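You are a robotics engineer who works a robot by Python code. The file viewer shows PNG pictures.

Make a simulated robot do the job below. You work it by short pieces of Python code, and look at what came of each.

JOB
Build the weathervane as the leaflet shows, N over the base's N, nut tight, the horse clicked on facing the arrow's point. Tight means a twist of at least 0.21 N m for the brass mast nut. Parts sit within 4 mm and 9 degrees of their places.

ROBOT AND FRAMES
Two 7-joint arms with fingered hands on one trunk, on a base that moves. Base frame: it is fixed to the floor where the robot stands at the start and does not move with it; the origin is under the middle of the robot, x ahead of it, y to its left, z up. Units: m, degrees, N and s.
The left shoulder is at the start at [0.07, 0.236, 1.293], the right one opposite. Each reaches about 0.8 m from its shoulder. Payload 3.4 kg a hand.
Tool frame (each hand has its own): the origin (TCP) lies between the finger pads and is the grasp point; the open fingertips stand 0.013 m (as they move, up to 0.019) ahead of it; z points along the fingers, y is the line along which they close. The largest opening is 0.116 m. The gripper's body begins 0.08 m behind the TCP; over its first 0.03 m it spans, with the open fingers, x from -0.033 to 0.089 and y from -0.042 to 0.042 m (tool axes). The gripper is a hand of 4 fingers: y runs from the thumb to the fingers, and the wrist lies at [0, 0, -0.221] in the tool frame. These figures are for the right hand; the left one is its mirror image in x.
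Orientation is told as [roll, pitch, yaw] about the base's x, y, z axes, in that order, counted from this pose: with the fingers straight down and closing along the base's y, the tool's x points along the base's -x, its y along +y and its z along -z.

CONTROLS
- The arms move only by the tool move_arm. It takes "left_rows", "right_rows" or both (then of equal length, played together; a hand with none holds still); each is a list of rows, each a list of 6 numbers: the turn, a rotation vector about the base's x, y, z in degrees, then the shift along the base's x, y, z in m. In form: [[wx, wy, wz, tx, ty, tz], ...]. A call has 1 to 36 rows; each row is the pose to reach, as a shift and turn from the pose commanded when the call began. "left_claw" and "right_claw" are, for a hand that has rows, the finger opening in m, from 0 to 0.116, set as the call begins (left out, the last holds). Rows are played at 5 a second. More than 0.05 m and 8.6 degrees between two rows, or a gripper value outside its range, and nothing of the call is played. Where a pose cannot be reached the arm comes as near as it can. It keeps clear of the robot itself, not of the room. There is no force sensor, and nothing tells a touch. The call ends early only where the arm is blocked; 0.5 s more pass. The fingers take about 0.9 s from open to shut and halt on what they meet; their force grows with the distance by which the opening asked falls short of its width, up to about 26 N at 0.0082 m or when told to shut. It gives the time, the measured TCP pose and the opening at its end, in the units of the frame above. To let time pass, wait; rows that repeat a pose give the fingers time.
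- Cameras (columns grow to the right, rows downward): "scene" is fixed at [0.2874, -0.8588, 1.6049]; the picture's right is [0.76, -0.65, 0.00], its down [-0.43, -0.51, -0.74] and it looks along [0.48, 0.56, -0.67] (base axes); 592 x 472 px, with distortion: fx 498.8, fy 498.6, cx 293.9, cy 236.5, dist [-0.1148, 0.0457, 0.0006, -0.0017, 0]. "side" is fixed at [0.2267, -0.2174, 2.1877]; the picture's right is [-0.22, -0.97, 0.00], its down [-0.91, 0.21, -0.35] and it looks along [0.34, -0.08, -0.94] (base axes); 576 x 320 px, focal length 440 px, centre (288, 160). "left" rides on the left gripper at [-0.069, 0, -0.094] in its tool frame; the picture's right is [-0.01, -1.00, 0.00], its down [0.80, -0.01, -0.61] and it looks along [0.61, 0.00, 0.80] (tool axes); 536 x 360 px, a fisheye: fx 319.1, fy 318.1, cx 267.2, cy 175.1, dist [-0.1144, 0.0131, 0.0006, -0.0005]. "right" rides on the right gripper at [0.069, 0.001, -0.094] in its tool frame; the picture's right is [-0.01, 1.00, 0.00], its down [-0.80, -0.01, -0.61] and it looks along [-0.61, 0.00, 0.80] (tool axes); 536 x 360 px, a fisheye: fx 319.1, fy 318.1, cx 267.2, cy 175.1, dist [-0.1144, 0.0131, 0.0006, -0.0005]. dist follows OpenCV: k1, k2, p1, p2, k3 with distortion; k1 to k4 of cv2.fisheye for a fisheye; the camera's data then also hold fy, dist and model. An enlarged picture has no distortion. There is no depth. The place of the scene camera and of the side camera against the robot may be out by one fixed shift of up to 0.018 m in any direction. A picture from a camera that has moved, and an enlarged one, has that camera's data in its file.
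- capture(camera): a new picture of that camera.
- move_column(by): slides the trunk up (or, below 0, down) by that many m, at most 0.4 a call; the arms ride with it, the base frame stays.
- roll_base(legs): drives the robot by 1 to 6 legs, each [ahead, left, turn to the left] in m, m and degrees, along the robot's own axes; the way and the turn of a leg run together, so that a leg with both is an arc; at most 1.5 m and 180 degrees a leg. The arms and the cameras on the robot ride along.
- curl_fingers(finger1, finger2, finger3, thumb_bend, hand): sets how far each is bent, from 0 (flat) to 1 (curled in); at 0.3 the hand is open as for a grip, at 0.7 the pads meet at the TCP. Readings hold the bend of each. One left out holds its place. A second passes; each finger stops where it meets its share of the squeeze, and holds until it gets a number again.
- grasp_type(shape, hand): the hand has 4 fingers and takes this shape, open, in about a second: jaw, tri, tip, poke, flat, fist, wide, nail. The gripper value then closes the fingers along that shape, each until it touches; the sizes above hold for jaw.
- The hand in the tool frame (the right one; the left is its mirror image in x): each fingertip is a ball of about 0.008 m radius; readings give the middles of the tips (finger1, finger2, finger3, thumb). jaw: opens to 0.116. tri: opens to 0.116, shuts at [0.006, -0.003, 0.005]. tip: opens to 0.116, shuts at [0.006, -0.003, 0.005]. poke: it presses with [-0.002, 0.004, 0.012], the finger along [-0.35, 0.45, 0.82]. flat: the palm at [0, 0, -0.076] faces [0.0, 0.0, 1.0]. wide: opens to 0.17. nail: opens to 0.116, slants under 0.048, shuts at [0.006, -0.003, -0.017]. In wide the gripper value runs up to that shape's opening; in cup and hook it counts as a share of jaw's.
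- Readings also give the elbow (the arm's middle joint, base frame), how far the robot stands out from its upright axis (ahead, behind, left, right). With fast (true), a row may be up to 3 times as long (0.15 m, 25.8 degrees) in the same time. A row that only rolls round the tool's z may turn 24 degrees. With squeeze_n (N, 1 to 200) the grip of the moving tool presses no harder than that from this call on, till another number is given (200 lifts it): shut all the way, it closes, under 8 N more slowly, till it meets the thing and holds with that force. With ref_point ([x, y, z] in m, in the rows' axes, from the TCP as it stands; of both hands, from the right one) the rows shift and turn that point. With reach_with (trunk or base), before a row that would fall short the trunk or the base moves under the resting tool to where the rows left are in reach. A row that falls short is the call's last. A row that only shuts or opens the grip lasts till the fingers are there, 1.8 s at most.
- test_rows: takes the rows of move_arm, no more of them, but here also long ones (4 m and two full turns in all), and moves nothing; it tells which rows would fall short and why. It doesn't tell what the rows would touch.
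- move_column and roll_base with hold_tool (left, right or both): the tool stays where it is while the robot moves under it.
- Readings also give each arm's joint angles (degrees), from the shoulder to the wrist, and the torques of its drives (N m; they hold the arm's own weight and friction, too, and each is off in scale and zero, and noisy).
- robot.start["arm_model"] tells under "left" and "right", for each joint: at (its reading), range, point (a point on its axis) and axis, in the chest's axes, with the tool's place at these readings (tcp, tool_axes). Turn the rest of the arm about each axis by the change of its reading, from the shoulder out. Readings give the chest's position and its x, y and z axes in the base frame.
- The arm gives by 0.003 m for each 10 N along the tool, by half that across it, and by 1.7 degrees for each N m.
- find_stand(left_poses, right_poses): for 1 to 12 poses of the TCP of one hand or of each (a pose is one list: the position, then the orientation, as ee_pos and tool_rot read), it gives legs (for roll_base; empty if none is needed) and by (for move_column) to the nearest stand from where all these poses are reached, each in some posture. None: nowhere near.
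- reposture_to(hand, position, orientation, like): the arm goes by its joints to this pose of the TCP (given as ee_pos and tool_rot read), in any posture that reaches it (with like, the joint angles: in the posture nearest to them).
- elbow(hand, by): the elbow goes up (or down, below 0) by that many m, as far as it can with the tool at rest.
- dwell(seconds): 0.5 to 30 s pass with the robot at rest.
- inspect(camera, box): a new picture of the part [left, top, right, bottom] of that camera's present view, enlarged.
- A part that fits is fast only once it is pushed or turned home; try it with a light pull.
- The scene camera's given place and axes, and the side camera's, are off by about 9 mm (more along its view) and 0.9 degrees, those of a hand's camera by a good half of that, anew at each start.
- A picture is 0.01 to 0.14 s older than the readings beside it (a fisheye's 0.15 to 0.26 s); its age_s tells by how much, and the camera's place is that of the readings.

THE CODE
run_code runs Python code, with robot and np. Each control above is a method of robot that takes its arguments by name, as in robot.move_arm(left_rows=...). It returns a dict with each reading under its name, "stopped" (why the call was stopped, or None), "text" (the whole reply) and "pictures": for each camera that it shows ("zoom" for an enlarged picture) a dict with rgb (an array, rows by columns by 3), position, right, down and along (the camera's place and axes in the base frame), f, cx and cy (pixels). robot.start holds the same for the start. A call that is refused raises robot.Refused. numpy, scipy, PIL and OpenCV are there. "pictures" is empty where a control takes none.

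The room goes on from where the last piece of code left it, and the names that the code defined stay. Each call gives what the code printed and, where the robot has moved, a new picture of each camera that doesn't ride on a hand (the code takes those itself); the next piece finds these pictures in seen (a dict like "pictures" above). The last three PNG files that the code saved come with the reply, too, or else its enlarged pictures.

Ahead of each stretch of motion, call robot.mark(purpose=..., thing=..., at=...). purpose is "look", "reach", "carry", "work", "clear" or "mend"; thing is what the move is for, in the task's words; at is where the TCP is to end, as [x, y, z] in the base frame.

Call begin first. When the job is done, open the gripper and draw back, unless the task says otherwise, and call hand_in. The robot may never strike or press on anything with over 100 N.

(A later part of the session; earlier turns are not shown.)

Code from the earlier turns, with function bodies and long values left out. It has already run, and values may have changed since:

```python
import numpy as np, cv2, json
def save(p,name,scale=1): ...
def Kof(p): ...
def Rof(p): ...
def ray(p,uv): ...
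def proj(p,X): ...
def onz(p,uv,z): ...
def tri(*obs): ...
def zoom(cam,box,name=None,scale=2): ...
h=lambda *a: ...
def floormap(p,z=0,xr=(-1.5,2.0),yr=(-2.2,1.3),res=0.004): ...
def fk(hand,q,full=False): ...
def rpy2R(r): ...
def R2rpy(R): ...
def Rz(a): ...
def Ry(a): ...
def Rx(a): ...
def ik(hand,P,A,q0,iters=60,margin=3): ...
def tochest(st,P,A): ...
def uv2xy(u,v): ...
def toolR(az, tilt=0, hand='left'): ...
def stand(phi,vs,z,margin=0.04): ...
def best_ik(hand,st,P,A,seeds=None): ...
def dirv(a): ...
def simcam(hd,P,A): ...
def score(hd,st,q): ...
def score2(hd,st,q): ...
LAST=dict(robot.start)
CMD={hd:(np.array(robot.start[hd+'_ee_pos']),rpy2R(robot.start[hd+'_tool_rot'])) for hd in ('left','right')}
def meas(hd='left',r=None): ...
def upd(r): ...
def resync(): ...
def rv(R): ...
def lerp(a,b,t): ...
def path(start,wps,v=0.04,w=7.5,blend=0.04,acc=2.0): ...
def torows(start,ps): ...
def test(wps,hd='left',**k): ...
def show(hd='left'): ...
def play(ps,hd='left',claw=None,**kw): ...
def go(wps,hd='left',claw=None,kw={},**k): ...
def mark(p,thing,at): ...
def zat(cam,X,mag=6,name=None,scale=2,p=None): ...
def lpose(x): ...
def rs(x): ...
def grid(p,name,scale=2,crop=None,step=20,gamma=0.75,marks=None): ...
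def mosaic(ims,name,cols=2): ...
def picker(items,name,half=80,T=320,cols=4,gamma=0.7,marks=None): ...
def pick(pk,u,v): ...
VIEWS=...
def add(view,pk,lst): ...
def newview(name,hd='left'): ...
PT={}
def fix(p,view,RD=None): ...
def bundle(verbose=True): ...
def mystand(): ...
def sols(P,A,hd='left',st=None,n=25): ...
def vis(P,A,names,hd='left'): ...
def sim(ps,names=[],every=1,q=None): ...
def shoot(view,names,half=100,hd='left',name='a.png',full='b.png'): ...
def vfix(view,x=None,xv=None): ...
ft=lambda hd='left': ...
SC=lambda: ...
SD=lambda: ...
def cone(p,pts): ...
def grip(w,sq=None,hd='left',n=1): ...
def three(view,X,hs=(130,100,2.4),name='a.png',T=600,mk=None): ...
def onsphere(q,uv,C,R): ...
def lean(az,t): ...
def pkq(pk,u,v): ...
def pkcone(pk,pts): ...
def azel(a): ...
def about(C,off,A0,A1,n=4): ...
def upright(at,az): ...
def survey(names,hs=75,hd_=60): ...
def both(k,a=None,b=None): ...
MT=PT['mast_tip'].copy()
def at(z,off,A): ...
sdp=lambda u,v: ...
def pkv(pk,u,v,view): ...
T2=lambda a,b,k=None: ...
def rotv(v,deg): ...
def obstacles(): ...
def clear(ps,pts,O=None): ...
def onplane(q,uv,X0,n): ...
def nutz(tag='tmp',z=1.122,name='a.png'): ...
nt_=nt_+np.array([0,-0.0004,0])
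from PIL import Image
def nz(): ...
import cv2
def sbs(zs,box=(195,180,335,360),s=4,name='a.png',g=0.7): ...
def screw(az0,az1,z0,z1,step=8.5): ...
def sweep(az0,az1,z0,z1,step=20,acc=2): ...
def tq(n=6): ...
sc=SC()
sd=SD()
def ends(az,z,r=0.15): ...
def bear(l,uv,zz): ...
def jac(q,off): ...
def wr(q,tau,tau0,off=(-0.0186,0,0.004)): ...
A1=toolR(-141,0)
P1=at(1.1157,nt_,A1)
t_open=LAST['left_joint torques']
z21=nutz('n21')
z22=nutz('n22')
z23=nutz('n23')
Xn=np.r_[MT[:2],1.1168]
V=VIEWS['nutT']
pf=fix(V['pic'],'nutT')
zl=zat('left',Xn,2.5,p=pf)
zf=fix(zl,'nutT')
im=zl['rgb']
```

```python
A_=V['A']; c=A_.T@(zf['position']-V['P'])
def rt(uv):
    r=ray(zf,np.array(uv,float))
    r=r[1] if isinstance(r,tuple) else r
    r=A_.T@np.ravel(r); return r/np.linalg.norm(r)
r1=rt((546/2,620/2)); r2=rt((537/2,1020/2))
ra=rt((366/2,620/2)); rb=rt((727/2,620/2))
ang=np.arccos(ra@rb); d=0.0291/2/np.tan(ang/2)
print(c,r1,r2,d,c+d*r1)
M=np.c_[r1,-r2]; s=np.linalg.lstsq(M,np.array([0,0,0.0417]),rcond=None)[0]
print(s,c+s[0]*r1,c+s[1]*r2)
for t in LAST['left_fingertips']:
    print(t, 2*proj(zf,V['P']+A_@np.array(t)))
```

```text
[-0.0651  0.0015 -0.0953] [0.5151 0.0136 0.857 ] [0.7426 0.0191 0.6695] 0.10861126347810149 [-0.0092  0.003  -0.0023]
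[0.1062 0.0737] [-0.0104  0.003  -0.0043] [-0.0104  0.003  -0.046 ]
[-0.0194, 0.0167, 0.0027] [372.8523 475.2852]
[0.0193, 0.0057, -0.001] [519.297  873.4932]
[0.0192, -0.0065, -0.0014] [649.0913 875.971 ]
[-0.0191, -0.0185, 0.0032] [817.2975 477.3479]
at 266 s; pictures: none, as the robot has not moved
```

```python
nt_=np.array([-0.0204,0.0,0.001])
A1=toolR(-142,0); P1=at(1.1160,nt_,A1)
mark('work','brass mast nut',P1)
play([CMD['left'],(P1,A1)],claw=0.042)
t_open=LAST['left_joint torques']
grip(0.013,200)
print(wr(LAST['left_joint angles'],LAST['left_joint torques'],t_open))
z24=nutz('n24')
play(sweep(-142,-149,1.1160,1.1160,step=2.4,acc=0))
print(LAST['left_fingertips'])
print(wr(LAST['left_joint angles'],LAST['left_joint torques'],t_open))
z25=nutz('n25'); sbs([z23,z24,z25],box=(215,180,375,360),s=3)
```

```text
t 268.3 pos [ 0.588  -0.4902  1.1175] rot [-0.3, 0.1, -141.8] err mm [-3.2  2.   0.5] deg [0.3  0.11 0.2 ] w 0.0419 
 q [92.8, 22.4, -84.5, 85.1, -87.9, 97.0, -127.8] tau [12.33, 1.43, 5.88, -0.15, -0.02, 0.09, 0.13] chest [0.1756, -0.2088, 1.2886] stopped None
t 269.5 pos [ 0.5907 -0.4873  1.1159] rot [-0.4, 0.3, -141.8] err mm [-0.5  4.9 -1.1] deg [0.5  0.01 0.2 ] w 0.024 
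 q [92.7, 22.6, -84.6, 85.2, -88.1, 97.0, -127.8] tau [13.86, -0.4, 8.01, 0.57, 0.34, -1.11, 0.14] chest [0.1757, -0.2064, 1.2884] stopped None
[[-0.0192, 0.0184, 0.0029], [0.0188, 0.0047, -0.0012], [0.0191, -0.005, -0.0008], [-0.0187, -0.0182, 0.0032]] [0.64, 0.73, 0.73, 0.61]
(array([-4.985 ,  1.7938, -3.2628]), array([ 0.0043, -0.0413, -0.025 ]), np.float64(0.03247840955552308))
t 270.5 pos [ 0.5939 -0.4898  1.1163] rot [-0.5, 0.2, -148.4] err mm [ 1.3  4.5 -0.7] deg [0.53 0.09 0.6 ] w 0.023 
 q [92.7, 22.3, -84.5, 84.3, -88.1, 97.1, -135.0] tau [13.63, -2.57, 8.26, 1.01, 0.77, -1.41, 0.02] chest [0.1776, -0.2078, 1.2879] stopped None
[[-0.0192, 0.0184, 0.0029], [0.0188, 0.0047, -0.0012], [0.0191, -0.005, -0.0008], [-0.0197, -0.0179, 0.0029]]
(array([-7.3986,  2.2831, -3.0571]), array([ 0.0964, -0.0232, -0.1544]), np.float64(0.03258316217361096))
at 270 s; pictures: scene, side, a.png
```

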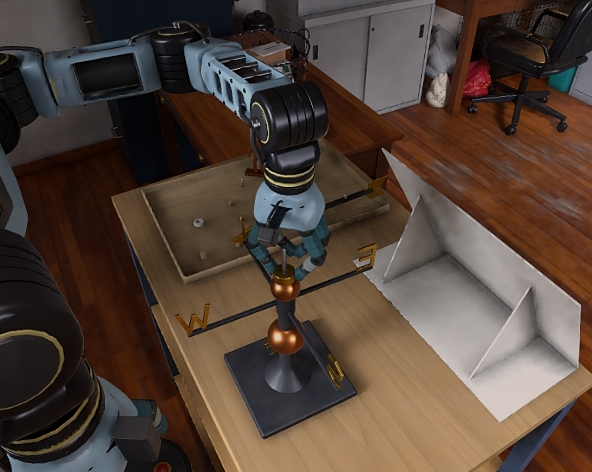

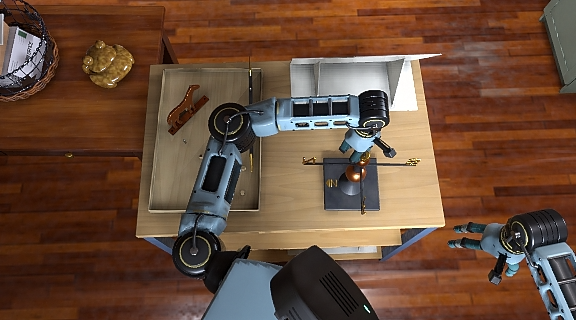

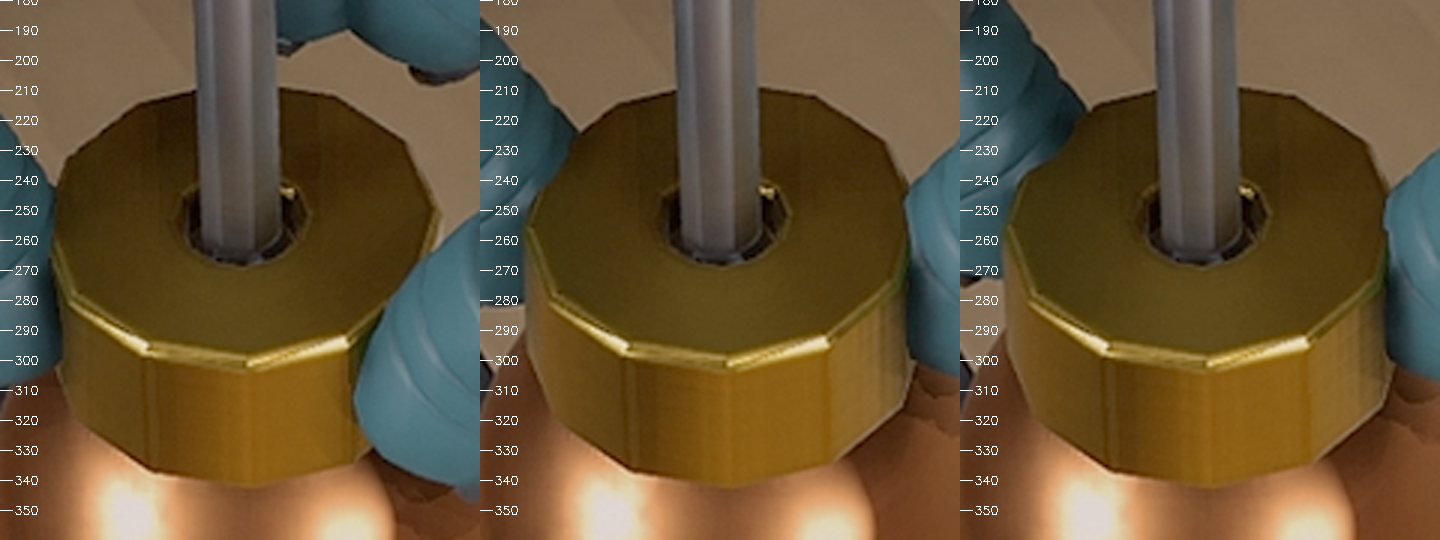

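```python
mark('work','brass mast nut',at(1.116,np.array([-0.0175,0,0.001]),toolR(-157,0)))
ps=[]
for az,ox in [(-151,-0.0195),(-153,-0.0186),(-155,-0.0178)]:
    A1=toolR(az,0); ps.append((at(1.1160,np.array([ox,0,0.001]),A1),A1))
play(ps)
print(LAST['left_fingertips'])
print(wr(LAST['left_joint angles'],LAST['left_joint torques'],t_open))
z26=nutz('n26'); sbs([z25,z26],box=(195,180,395,360),s=3)
```

```text
t 271.5 pos [ 0.5945 -0.4911  1.1163] rot [-0.3, 0.1, -154.2] err mm [ 3.3  6.2 -0.7] deg [0.31 0.04 0.8 ] w 0.0229 
 q [92.7, 21.9, -84.5, 83.8, -88.3, 97.1, -140.8] tau [12.96, -5.25, 8.67, 2.72, 1.91, -1.89, -0.13] chest [0.1792, -0.2072, 1.288] stopped None
[[-0.0192, 0.0184, 0.0029], [0.0188, 0.0047, -0.0012], [0.0191, -0.005, -0.0008], [-0.0197, -0.0179, 0.0029]]
(array([-12.5333,   1.4548,  -2.7313]), array([ 0.1194, -0.0476, -0.29  ]), np.float64(0.032475824614668476))
at 271 s; pictures: scene, side, a.png
```

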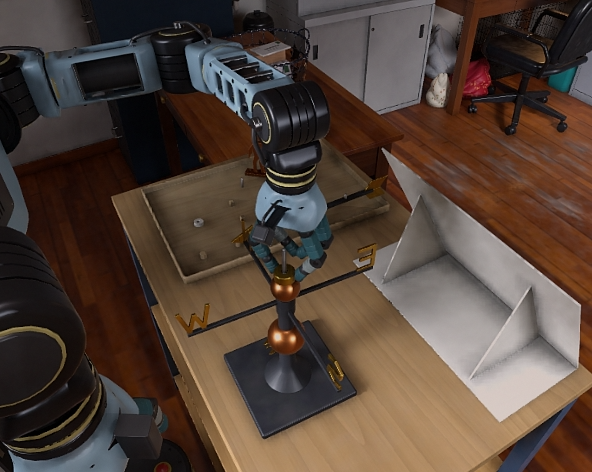

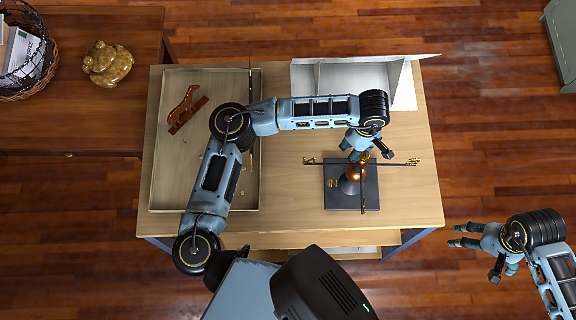

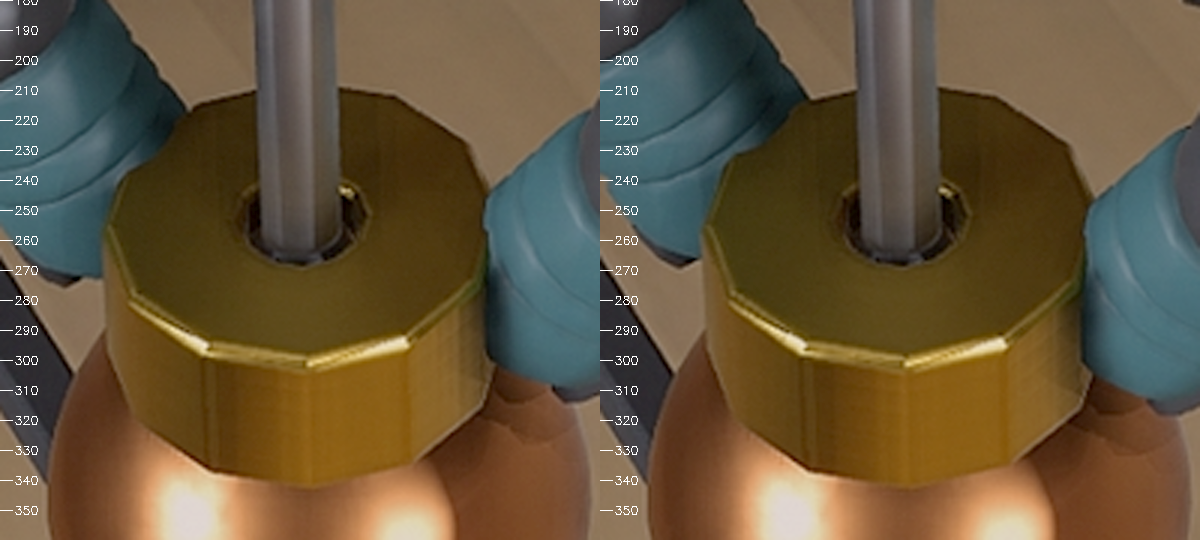

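```python
W0=np.array(PT['washer2']); print(W0)
for k in ['nut2','sleeve2','sb2','pin_top','NS2','EW2','bigball','tray_in']: print(k,np.round(PT[k],3))
for az in (-155,-130,-110,-90):
    A1=toolR(az,0); Pw=W0-A1@np.array([-0.019,0,0])+np.array([0,0,0.06])
    P,A=CMD['left']
    wps=[(P+[0,0,0.075],A,0.03,0.02),(np.r_[0.64,-0.25,1.17],toolR((az-155)/2,0)),(Pw+[0,0,0.05],A1),(Pw,A1)]
    ps=path(CMD['left'],wps)
    print(az,len(ps)); sim(ps,every=6)
zz=zat('side',W0,3,p=sd); zz2=zat('scene',W0,4,p=sc)
```

```text
[ 0.6723 -0.0703  0.8704]
nut2 [0.68  0.044 0.876]
sleeve2 [ 0.681 -0.002  0.897]
sb2 [0.811 0.045 0.899]
pin_top [ 0.829 -0.026  0.888]
NS2 [ 0.897 -0.191  0.879]
EW2 [ 0.879 -0.131  0.878]
bigball [ 0.623 -0.177  0.89 ]
tray_in [ 0.558 -0.214  0.876]
-155 19
0 [ 0.5912 -0.4973  1.1243] [  96.   20.  -88.   80.  -85.   95. -143.] 0.0 
6 [ 0.6187 -0.3578  1.1796] [ 112.   48.  -95.  107.  -73.   96. -144.] 0.0 
12 [ 0.6628 -0.1636  1.0827] [  96.   93.  -93.  130.  -88.   93. -167.] 0.0 
18 [ 0.6895 -0.0623  0.9304] [  39.  104.  -73.  121.  -98.   56. -169.] 0.0 
-130 19
0 [ 0.5912 -0.4973  1.1244] [  96.   20.  -88.   80.  -85.   95. -143.] 0.0 
6 [ 0.619  -0.3566  1.1795] [ 112.   48.  -96.  107.  -73.   96. -137.] 0.0 
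12 [ 0.6606 -0.16    1.0822] [  97.   94.  -94.  131.  -88.   93. -148.] 0.0 
18 [ 0.6845 -0.0558  0.9304] [  58.  105.  -91.  122. -101.   60. -159.] 0.0 
-110 19
0 [ 0.5912 -0.4973  1.1244] [  96.   20.  -88.   80.  -85.   95. -143.] 0.0 
6 [ 0.6191 -0.356   1.1794] [ 113.   48.  -97.  107.  -72.   95. -132.] 0.0 
12 [ 0.658  -0.1583  1.082 ] [  97.   95.  -94.  132.  -88.   93. -134.] 0.0 
18 [ 0.6788 -0.0525  0.9304] [  60.  106.  -92.  123. -101.   59. -139.] 0.0 
-90 19
0 [ 0.5912 -0.4973  1.1244] [  96.   20.  -88.   80.  -85.   95. -143.] 0.0 
6 [ 0.6191 -0.356   1.1794] [ 113.   48.  -97.  107.  -72.   95. -126.] 0.0 
12 [ 0.655  -0.1578  1.082 ] [  98.   95.  -94.  132.  -88.   93. -119.] 0.0 
18 [ 0.6723 -0.0513  0.9304] [  60.  107.  -93.  124. -102.   59. -118.] 0.0
at 271 s; pictures: 634_zoom.png, 635_zoom.png
```

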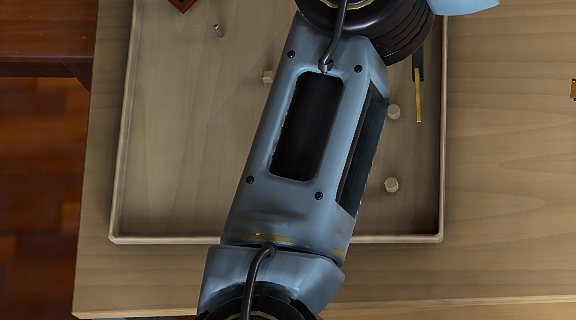

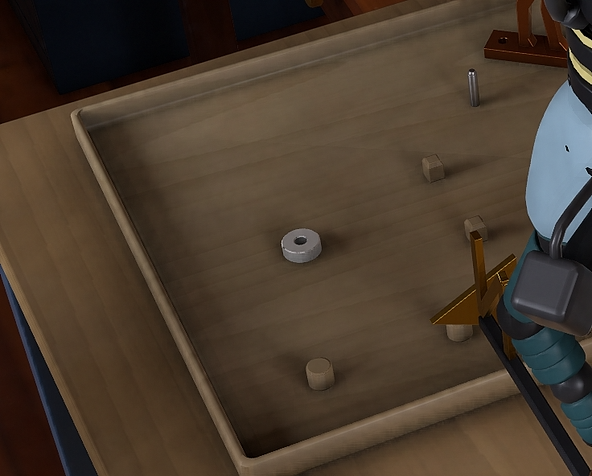

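```python
P,A=CMD['left']
mark('clear','brass mast nut',P+[0,0,0.075])
upd(robot.grasp_type(shape='nail',hand='left'))
print(LAST['left_fingertips'],LAST['left_bend'],LAST['left_grip_width'],LAST['left_ee_pos'],LAST['stopped'])
z27=nutz('n27'); sbs([z21,z27],box=(195,180,395,360),s=3)
```

```text
[[-0.0193, 0.0612, 0.0068], [0.019, 0.0616, 0.0069], [0.019, -0.0604, 0.0057], [-0.0186, -0.0629, 0.0053]] [0.33, 0.33, 0.33, 0.31] 0.1133 [0.5861, -0.4953, 1.1172] None
at 272 s; pictures: scene, side, a.png
```

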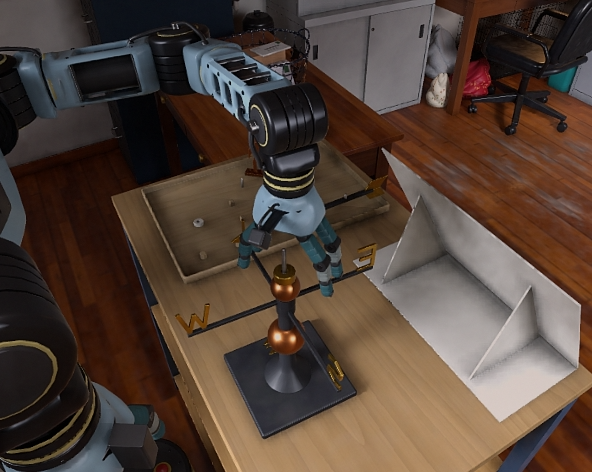

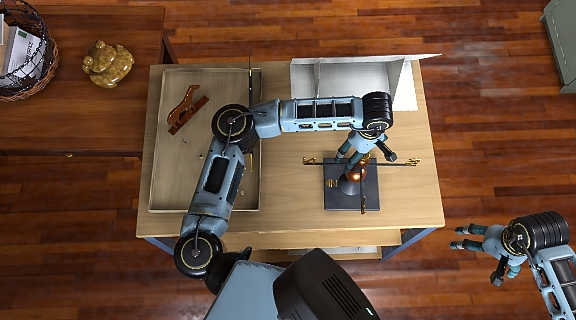

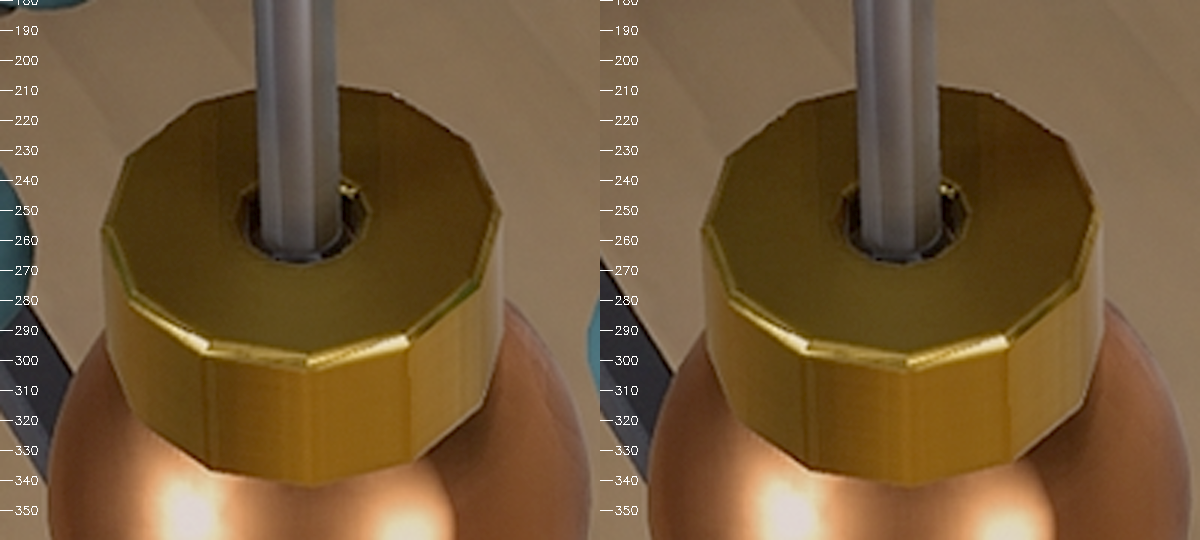

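```python
Aw=toolR(-115,0); Pw=W0-Aw@np.array([-0.019,0,0]); Pw[2]=0.92
P,A=CMD['left']
wps=[(P+[0,0,0.08],A,0.03,0.02),(np.r_[0.64,-0.26,1.17],toolR(-135,0)),(Pw+[0,0,0.06],Aw),(Pw,Aw,0.03)]
ps=test(wps)
print([np.round(p[0],3).tolist() for p in ps[:6]])
mark('reach','white washer',Pw)
play(ps,claw=0.034,squeeze_n=200)
print(LAST['left_fingertips'],LAST['left_bend'])
pk=three('w1',W0,mk=[W0])
```

```text
20 rows: every row is in reach
left fingertips at the last pose, as now bent (base frame): [[0.725, -0.094, 0.914], [0.741, -0.06, 0.914], [0.629, -0.007, 0.914], [0.612, -0.041, 0.915]]
[[0.591, -0.497, 1.124], [0.591, -0.497, 1.146], [0.591, -0.497, 1.175], [0.595, -0.478, 1.195], [0.603, -0.44, 1.19], [0.611, -0.402, 1.186]]
t 277.1 pos [ 0.6769 -0.0491  0.9213] rot [-0.2, 0.1, -114.9] err mm [-3.4  4.   1.3] deg [0.18 0.14 0.1 ] w 0.0332 
 q [76.3, 107.2, -107.7, 122.7, -104.2, 62.3, -145.3] tau [2.21, 2.99, 4.82, 1.09, -0.05, 0.06, 0.13] chest [0.1754, -0.2069, 1.2867] stopped None
[[-0.0181, 0.0255, -0.0169], [0.0189, 0.0238, -0.0168], [0.0189, -0.0247, -0.0172], [-0.0189, -0.025, -0.0174]] [0.62, 0.62, 0.62, 0.48]
at 277 s; pictures: scene, side, a.png
```

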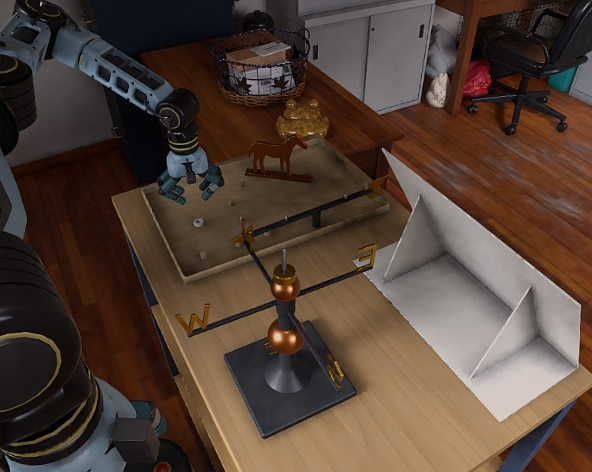

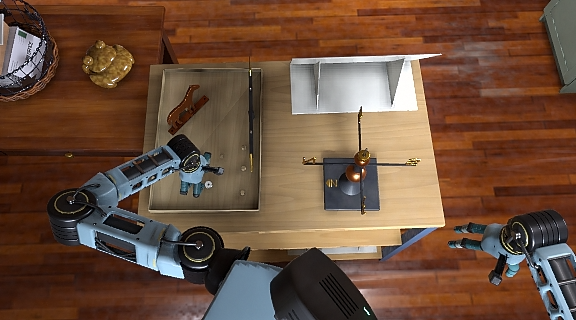

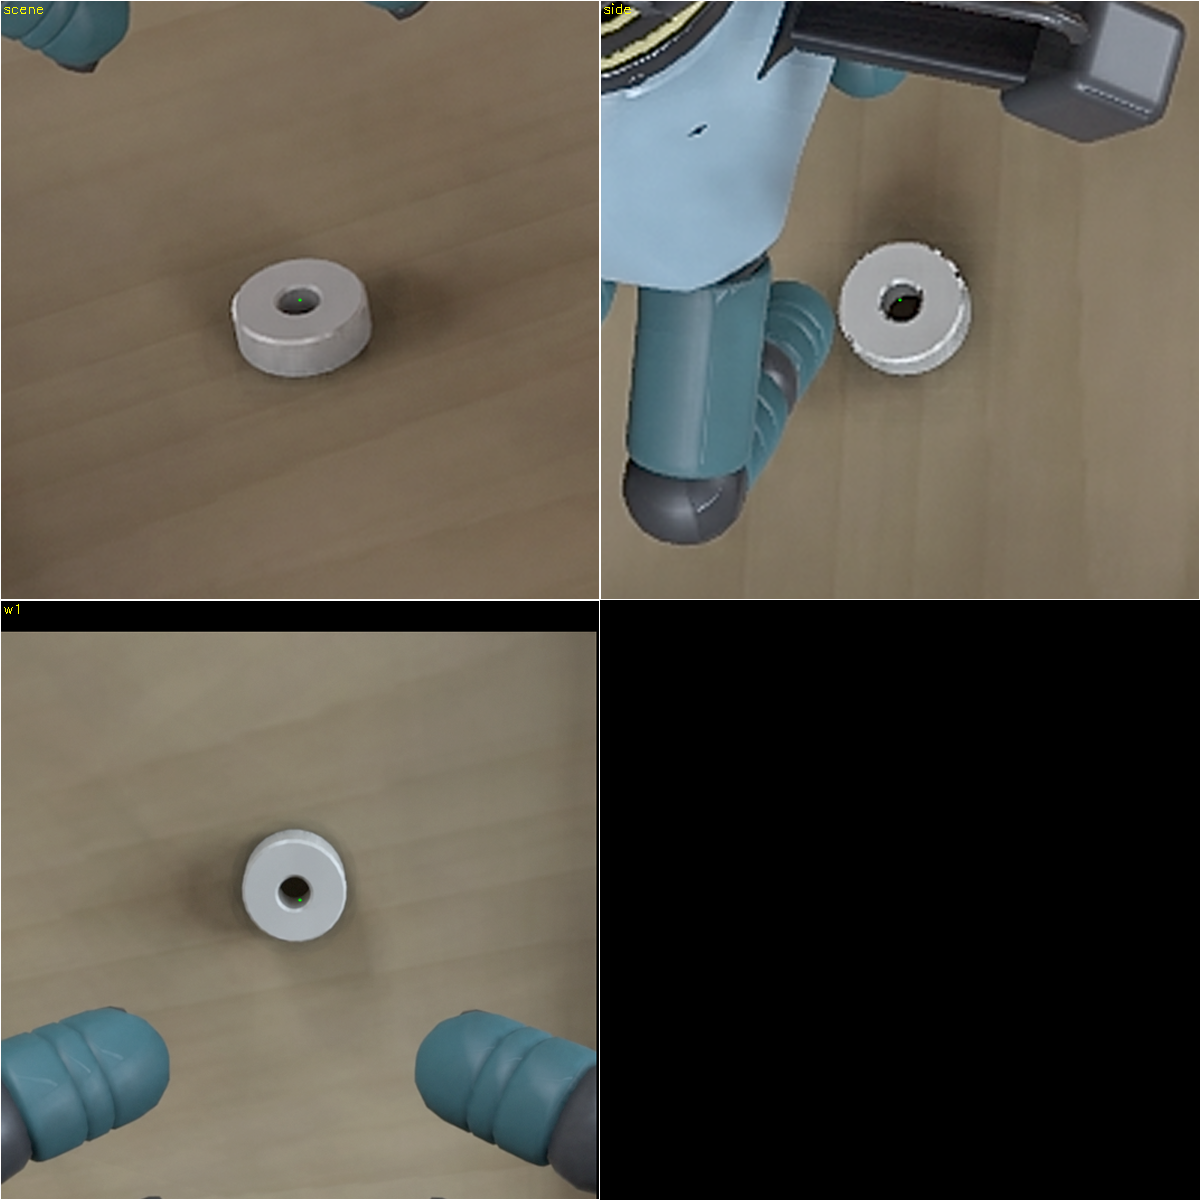

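```python
Wm=onz(*pkq(pk,294,892),0.8705) if isinstance(pkq(pk,294,892),tuple) else None
print(Wm)
P,A=CMD['left']
X=P+A@np.array([-0.019,0,-0.012])
zs=zat('scene',X,6,p=sc); zsf=fix(zs,'scene')
pf=fix(VIEWS['w1']['pic'],'w1')
zl=zat('left',X,2.2,p=pf); zlf=fix(zl,'w1')
def draw(z,zf,pts,s,box=None,g=0.75):
    im=(255*(z['rgb']/255.)**g).astype(np.uint8)
    if box is None: box=(0,0,im.shape[1],im.shape[0])
    im=cv2.resize(im[box[1]:box[3],box[0]:box[2]],None,fx=s,fy=s,interpolation=cv2.INTER_CUBIC)
    for q in pts:
        uv=(np.ravel(proj(zf,q))-box[:2]+0.5)*s-0.5
        cv2.circle(im,(int(uv[0]),int(uv[1])),3,(0,255,0),-1)
    return im
tips=[P+A@np.array(t) for t in LAST['left_fingertips']]
Image.fromarray(draw(zs,zsf,tips,4,(160,130,440,330))).save('a.png')
Image.fromarray(draw(zl,zlf,tips,2)).save('b.png')
```

```text
[ 0.6727 -0.0724  0.8705]
at 277 s; pictures: a.png, b.png
```

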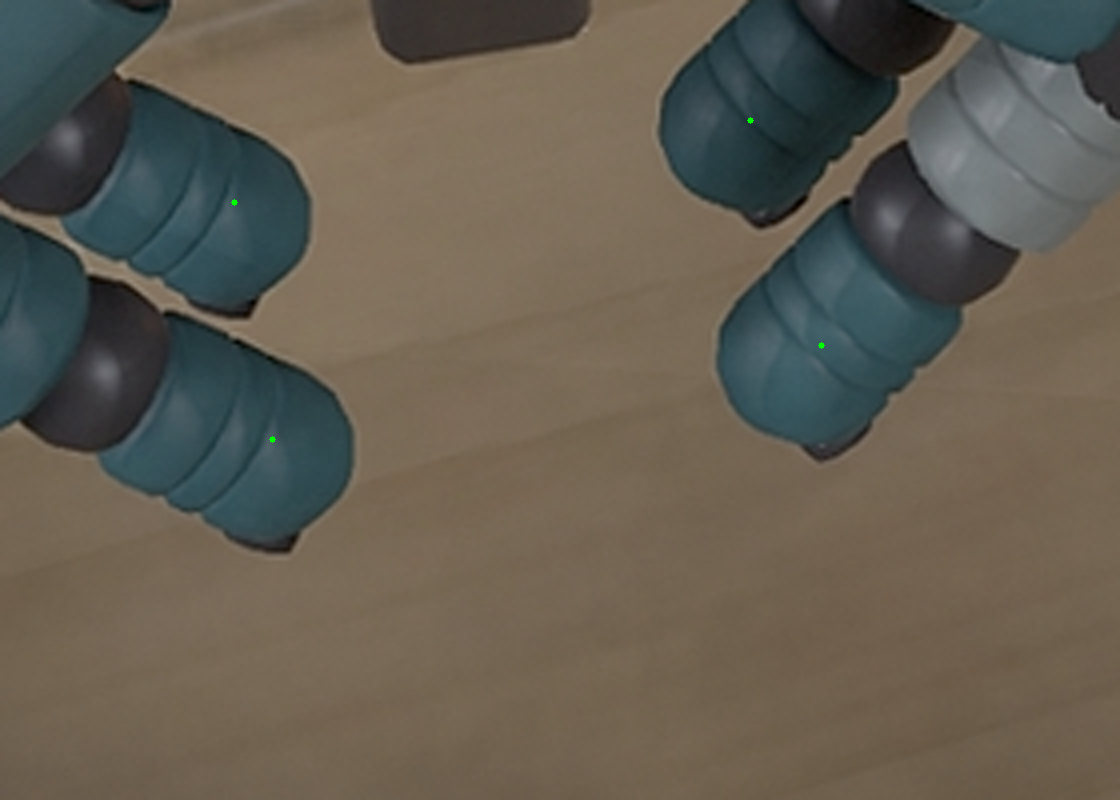

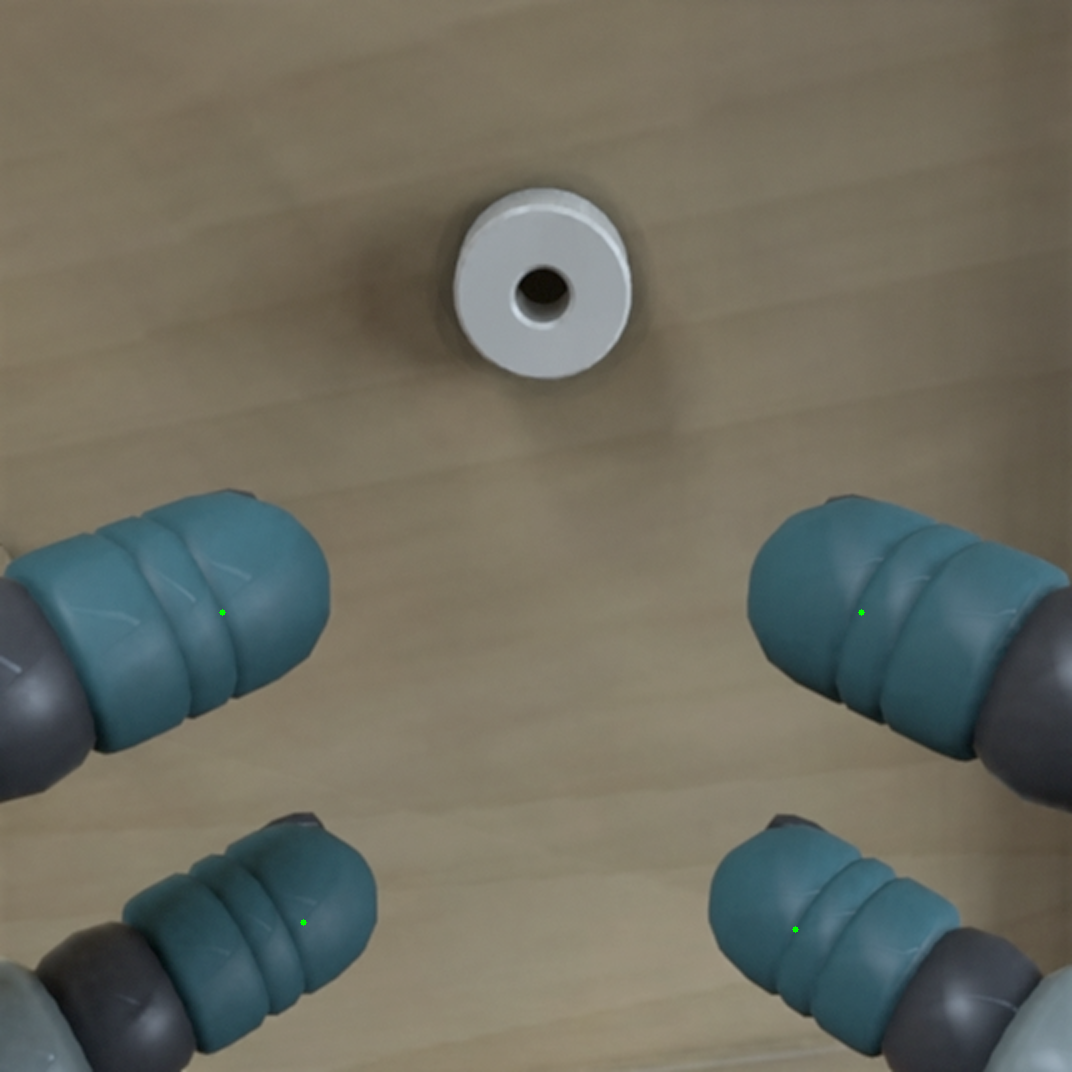

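```python
wo=np.array([-0.019,0.0,0.0])
Pg=np.r_[0.6727,-0.0720,0]-Aw@wo; Pg[2]=0.8570
t_h=LAST['left_joint torques']
ps=test([(Pg+[0,0,0.015],Aw,0.025,0.005),(Pg,Aw,0.006)])
mark('reach','white washer',Pg)
play(ps)
print(LAST['left_fingertips'])
print(wr(LAST['left_joint angles'],LAST['left_joint torques'],t_h))
zs=zat('scene',W0,6,p=sc); zsf=fix(zs,'scene')
P,A=CMD['left']; tips=[P+A@np.array(t) for t in LAST['left_fingertips']]
Image.fromarray(draw(zs,zsf,tips,4,(160,130,440,330))).save('a.png')
newview('w2'); pf=fix(VIEWS['w2']['pic'],'w2')
zl=zat('left',W0,2.2,p=pf); zlf=fix(zl,'w2')
Image.fromarray(draw(zl,zlf,tips,2)).save('b.png')
```

```text
7 rows: every row is in reach
left fingertips at the last pose, as now bent (base frame): [[0.692, -0.08, 0.874], [0.707, -0.045, 0.874], [0.663, -0.025, 0.874], [0.647, -0.059, 0.874]]
t 279.4 pos [ 0.6778 -0.051   0.8569] rot [-0.2, 0.1, -114.9] err mm [-2.9  3.8 -0.1] deg [0.18 0.14 0.1 ] w 0.0331 
 q [70.9, 97.9, -113.9, 114.5, -108.2, 50.6, -141.0] tau [2.0, 3.69, 3.72, 1.41, -0.02, 0.02, 0.14] chest [0.1756, -0.2071, 1.2867] stopped None
[[-0.0181, 0.0255, -0.0169], [0.0189, 0.0238, -0.0168], [0.0195, -0.0238, -0.0168], [-0.0189, -0.025, -0.0174]]
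(array([-0.2764, -0.552 ,  2.1852]), array([ 0.0016, -0.1183,  0.0185]), np.float64(0.031150647017293105))
at 279 s; pictures: scene, side, a.png, b.png
```

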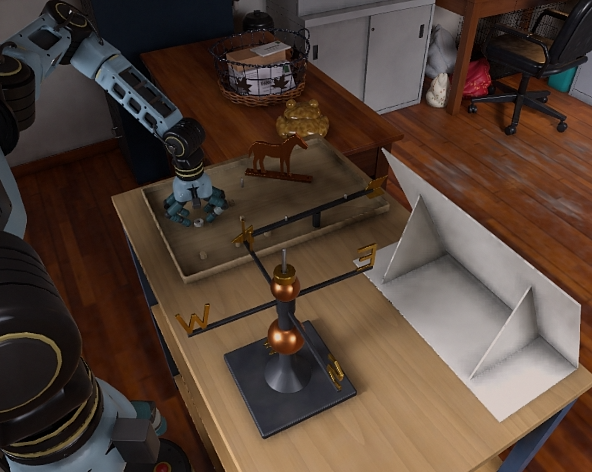

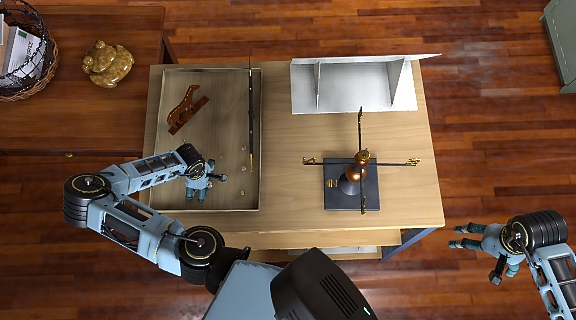

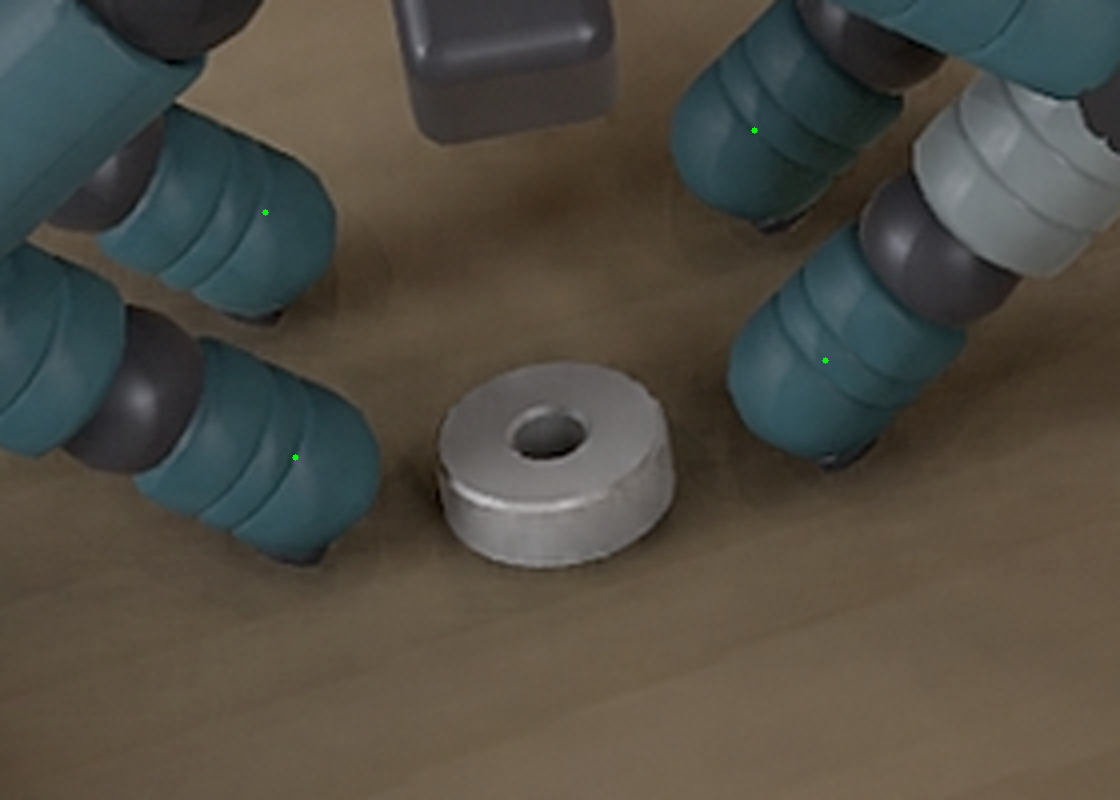

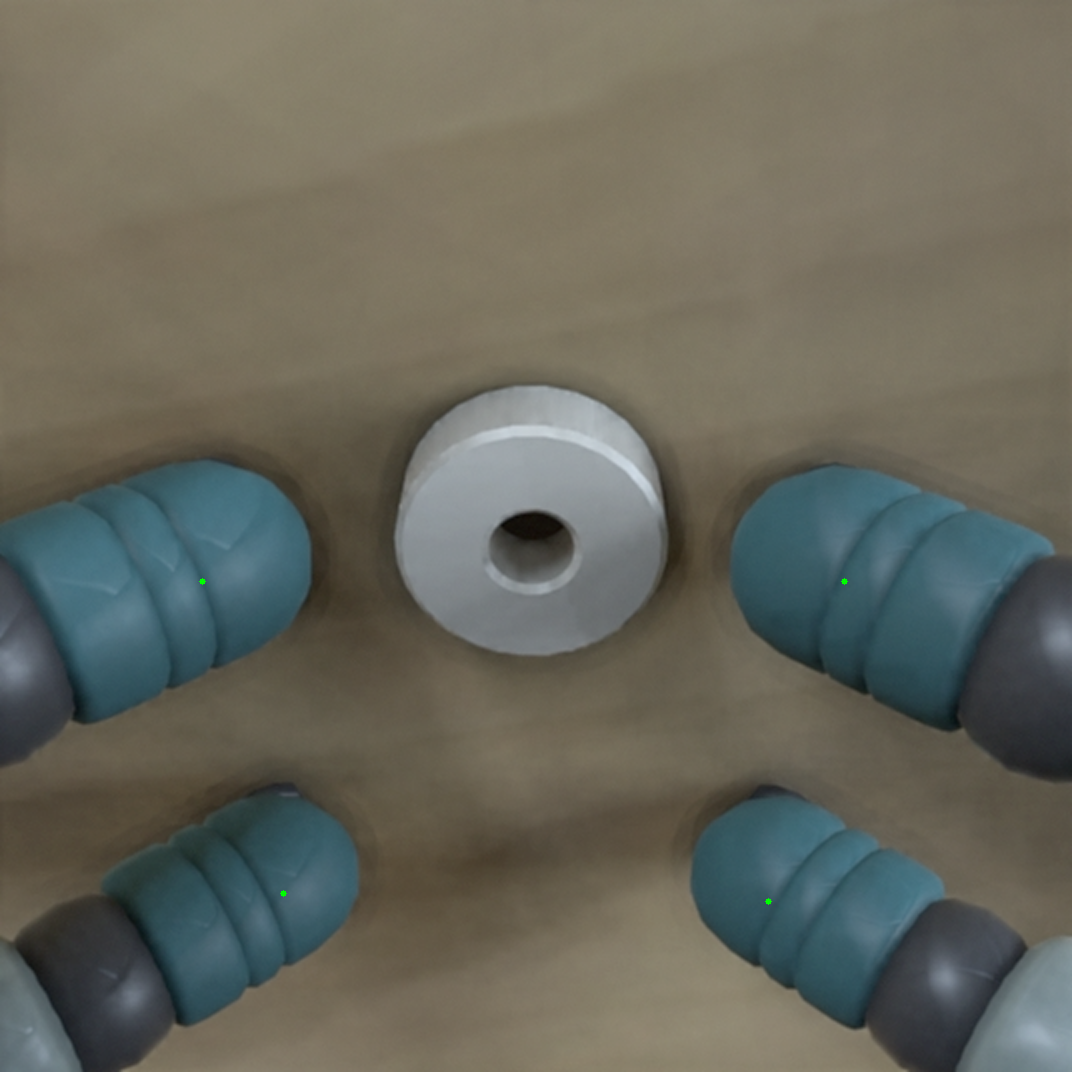

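```python
P,A=CMD['left']
play([(P+[0,0,-0.0025],A)])
print(wr(LAST['left_joint angles'],LAST['left_joint torques'],t_h))
grip(0.0,5)
print(wr(LAST['left_joint angles'],LAST['left_joint torques'],t_h))
def look2(X,view,box=(160,130,440,330),mag=2.2,extra=[]):
    P,A=CMD['left']; tips=[P+A@np.array(t) for t in LAST['left_fingertips']]+list(extra)
    zs=zat('scene',X,6,p=sc); zsf=fix(zs,'scene')
    Image.fromarray(draw(zs,zsf,tips,4,box)).save('a.png')
    newview(view); pf=fix(VIEWS[view]['pic'],view)
    zl=zat('left',X,mag,p=pf); zlf=fix(zl,view)
    Image.fromarray(draw(zl,zlf,tips,2)).save('b.png')
    return zsf,zlf
zsf,zlf=look2(W0,'w3')
```

```text
t 279.8 pos [ 0.6774 -0.0513  0.8566] rot [-0.1, 0.1, -114.9] err mm [-3.3  3.5  2.1] deg [0.13 0.05 0.1 ] w 0.0326 
 q [70.8, 97.7, -113.9, 114.5, -108.3, 50.5, -140.8] tau [1.17, 2.89, 2.4, 1.41, 0.33, -0.13, 0.14] chest [0.1751, -0.2069, 1.2868] stopped None
(array([-1.808 , -0.8915,  7.3026]), array([-0.1615, -0.0967,  0.0362]), np.float64(0.031183954096357717))
t 280.7 pos [ 0.6771 -0.0529  0.8567] rot [-0.1, 0.0, -114.9] err mm [-3.6  1.9  2.2] deg [0.04 0.09 0.1 ] w 0.0165 
 q [70.8, 97.6, -113.9, 114.4, -108.3, 50.3, -140.8] tau [1.65, 3.83, 2.46, 0.67, 0.14, 0.05, 0.08] chest [0.1743, -0.2071, 1.2859] stopped None
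[[-0.0193, 0.0189, -0.0183], [0.0194, 0.0152, -0.0167], [0.0187, -0.0152, -0.0179], [-0.0195, -0.0153, -0.0165]] [0.68, 0.71, 0.71, 0.48]
(array([-0.015 , -0.8642,  5.6496]), array([-0.2459, -0.1095, -0.0193]), np.float64(0.03129806219118144))
at 281 s; pictures: scene, side, a.png, b.png
```

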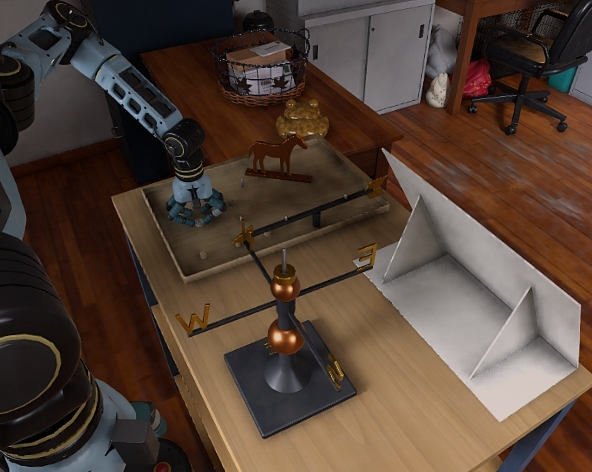

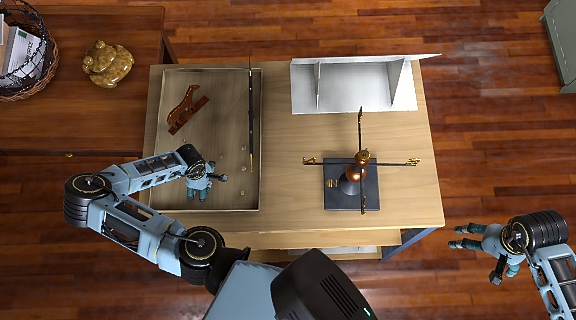

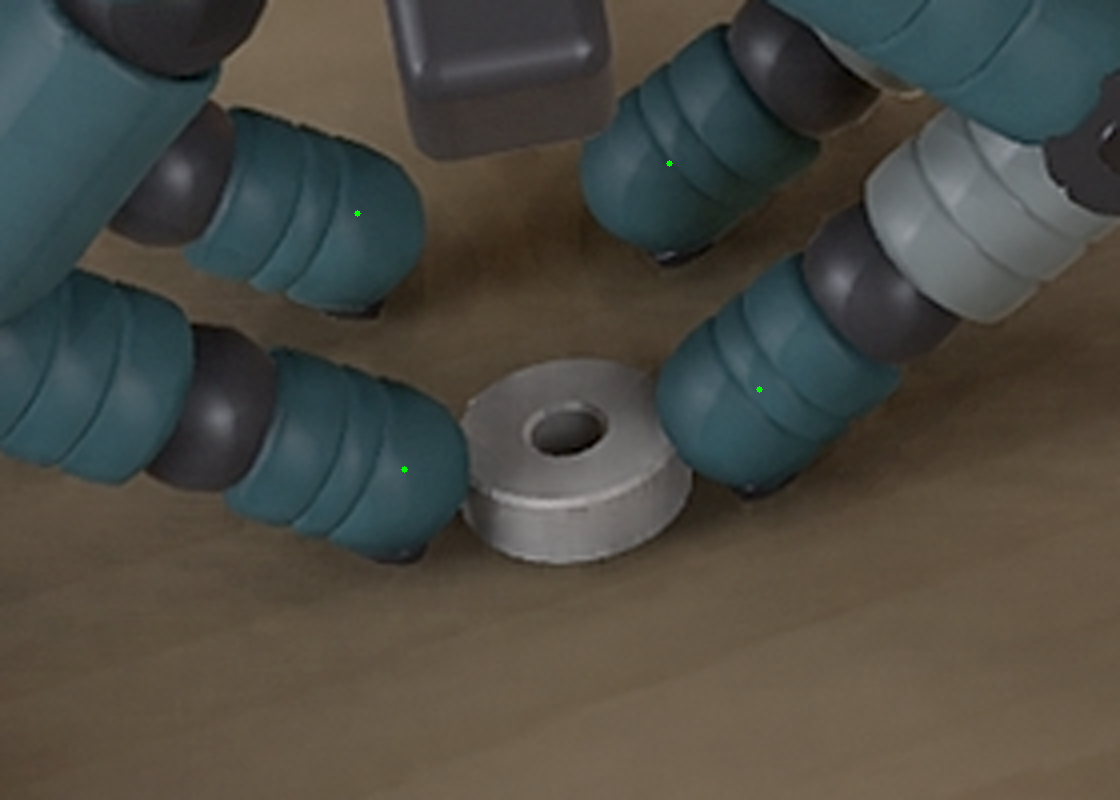

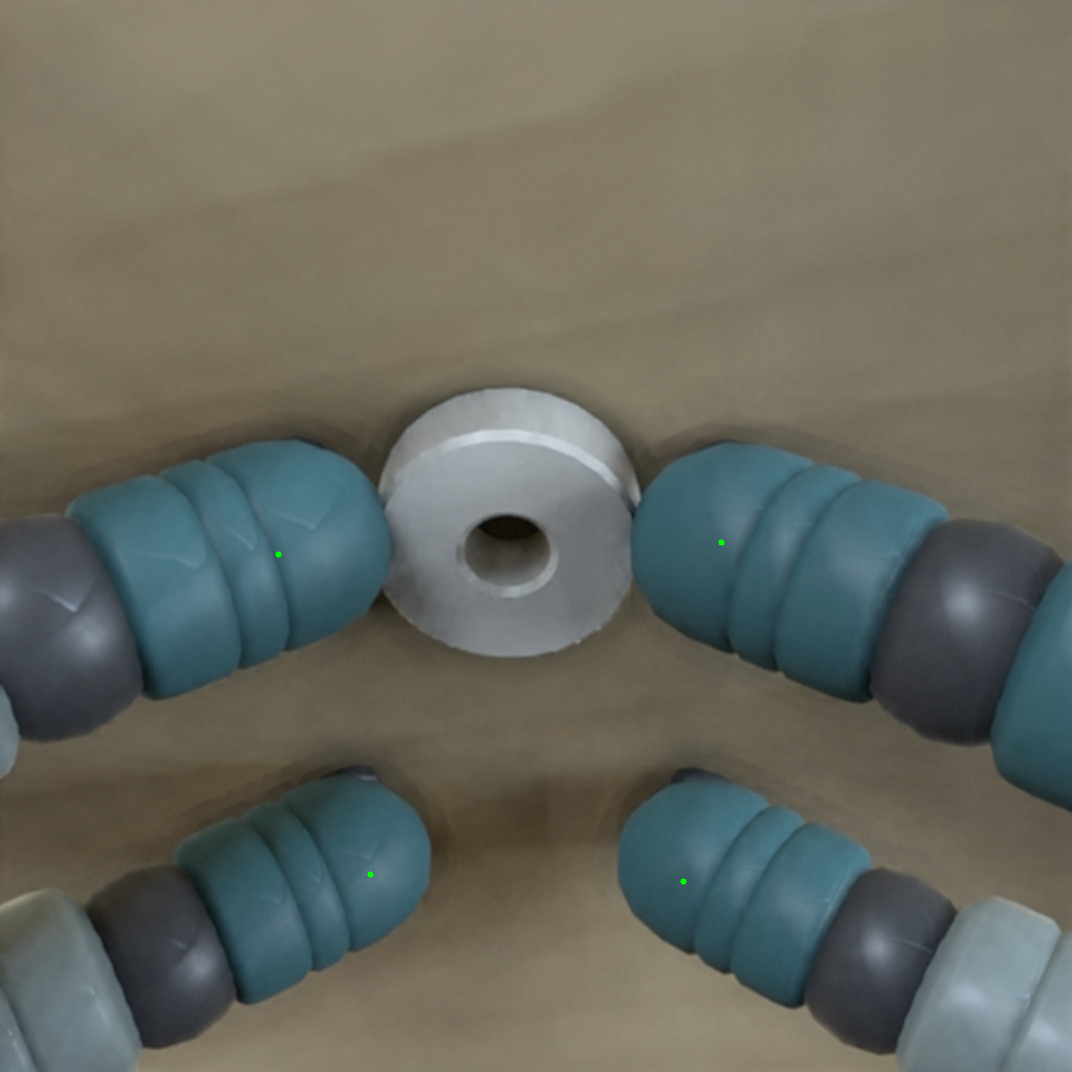

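```python
P,A=CMD['left']
mark('carry','white washer',P+[0,0,0.02])
play([(P+[0,0,z],A) for z in (0.005,0.012,0.02)])
print(LAST['left_fingertips'])
zsf,zlf=look2(W0+[0,0,0.016],'w4')
```

```text
t 282.0 pos [ 0.6765 -0.0524  0.8738] rot [-0.2, 0.1, -114.9] err mm [-4.2  2.4 -0.7] deg [0.18 0.14 0.1 ] w 0.011 
 q [71.4, 100.3, -111.5, 117.1, -107.5, 53.6, -141.7] tau [2.88, 4.73, 4.54, 1.29, 0.04, 0.14, 0.08] chest [0.1745, -0.207, 1.2865] stopped None
[[-0.0187, 0.0179, -0.0181], [0.0188, 0.0059, -0.0173], [0.0194, -0.0058, -0.0181], [-0.0192, -0.0165, -0.0182]]
at 282 s; pictures: scene, side, a.png, b.png
```

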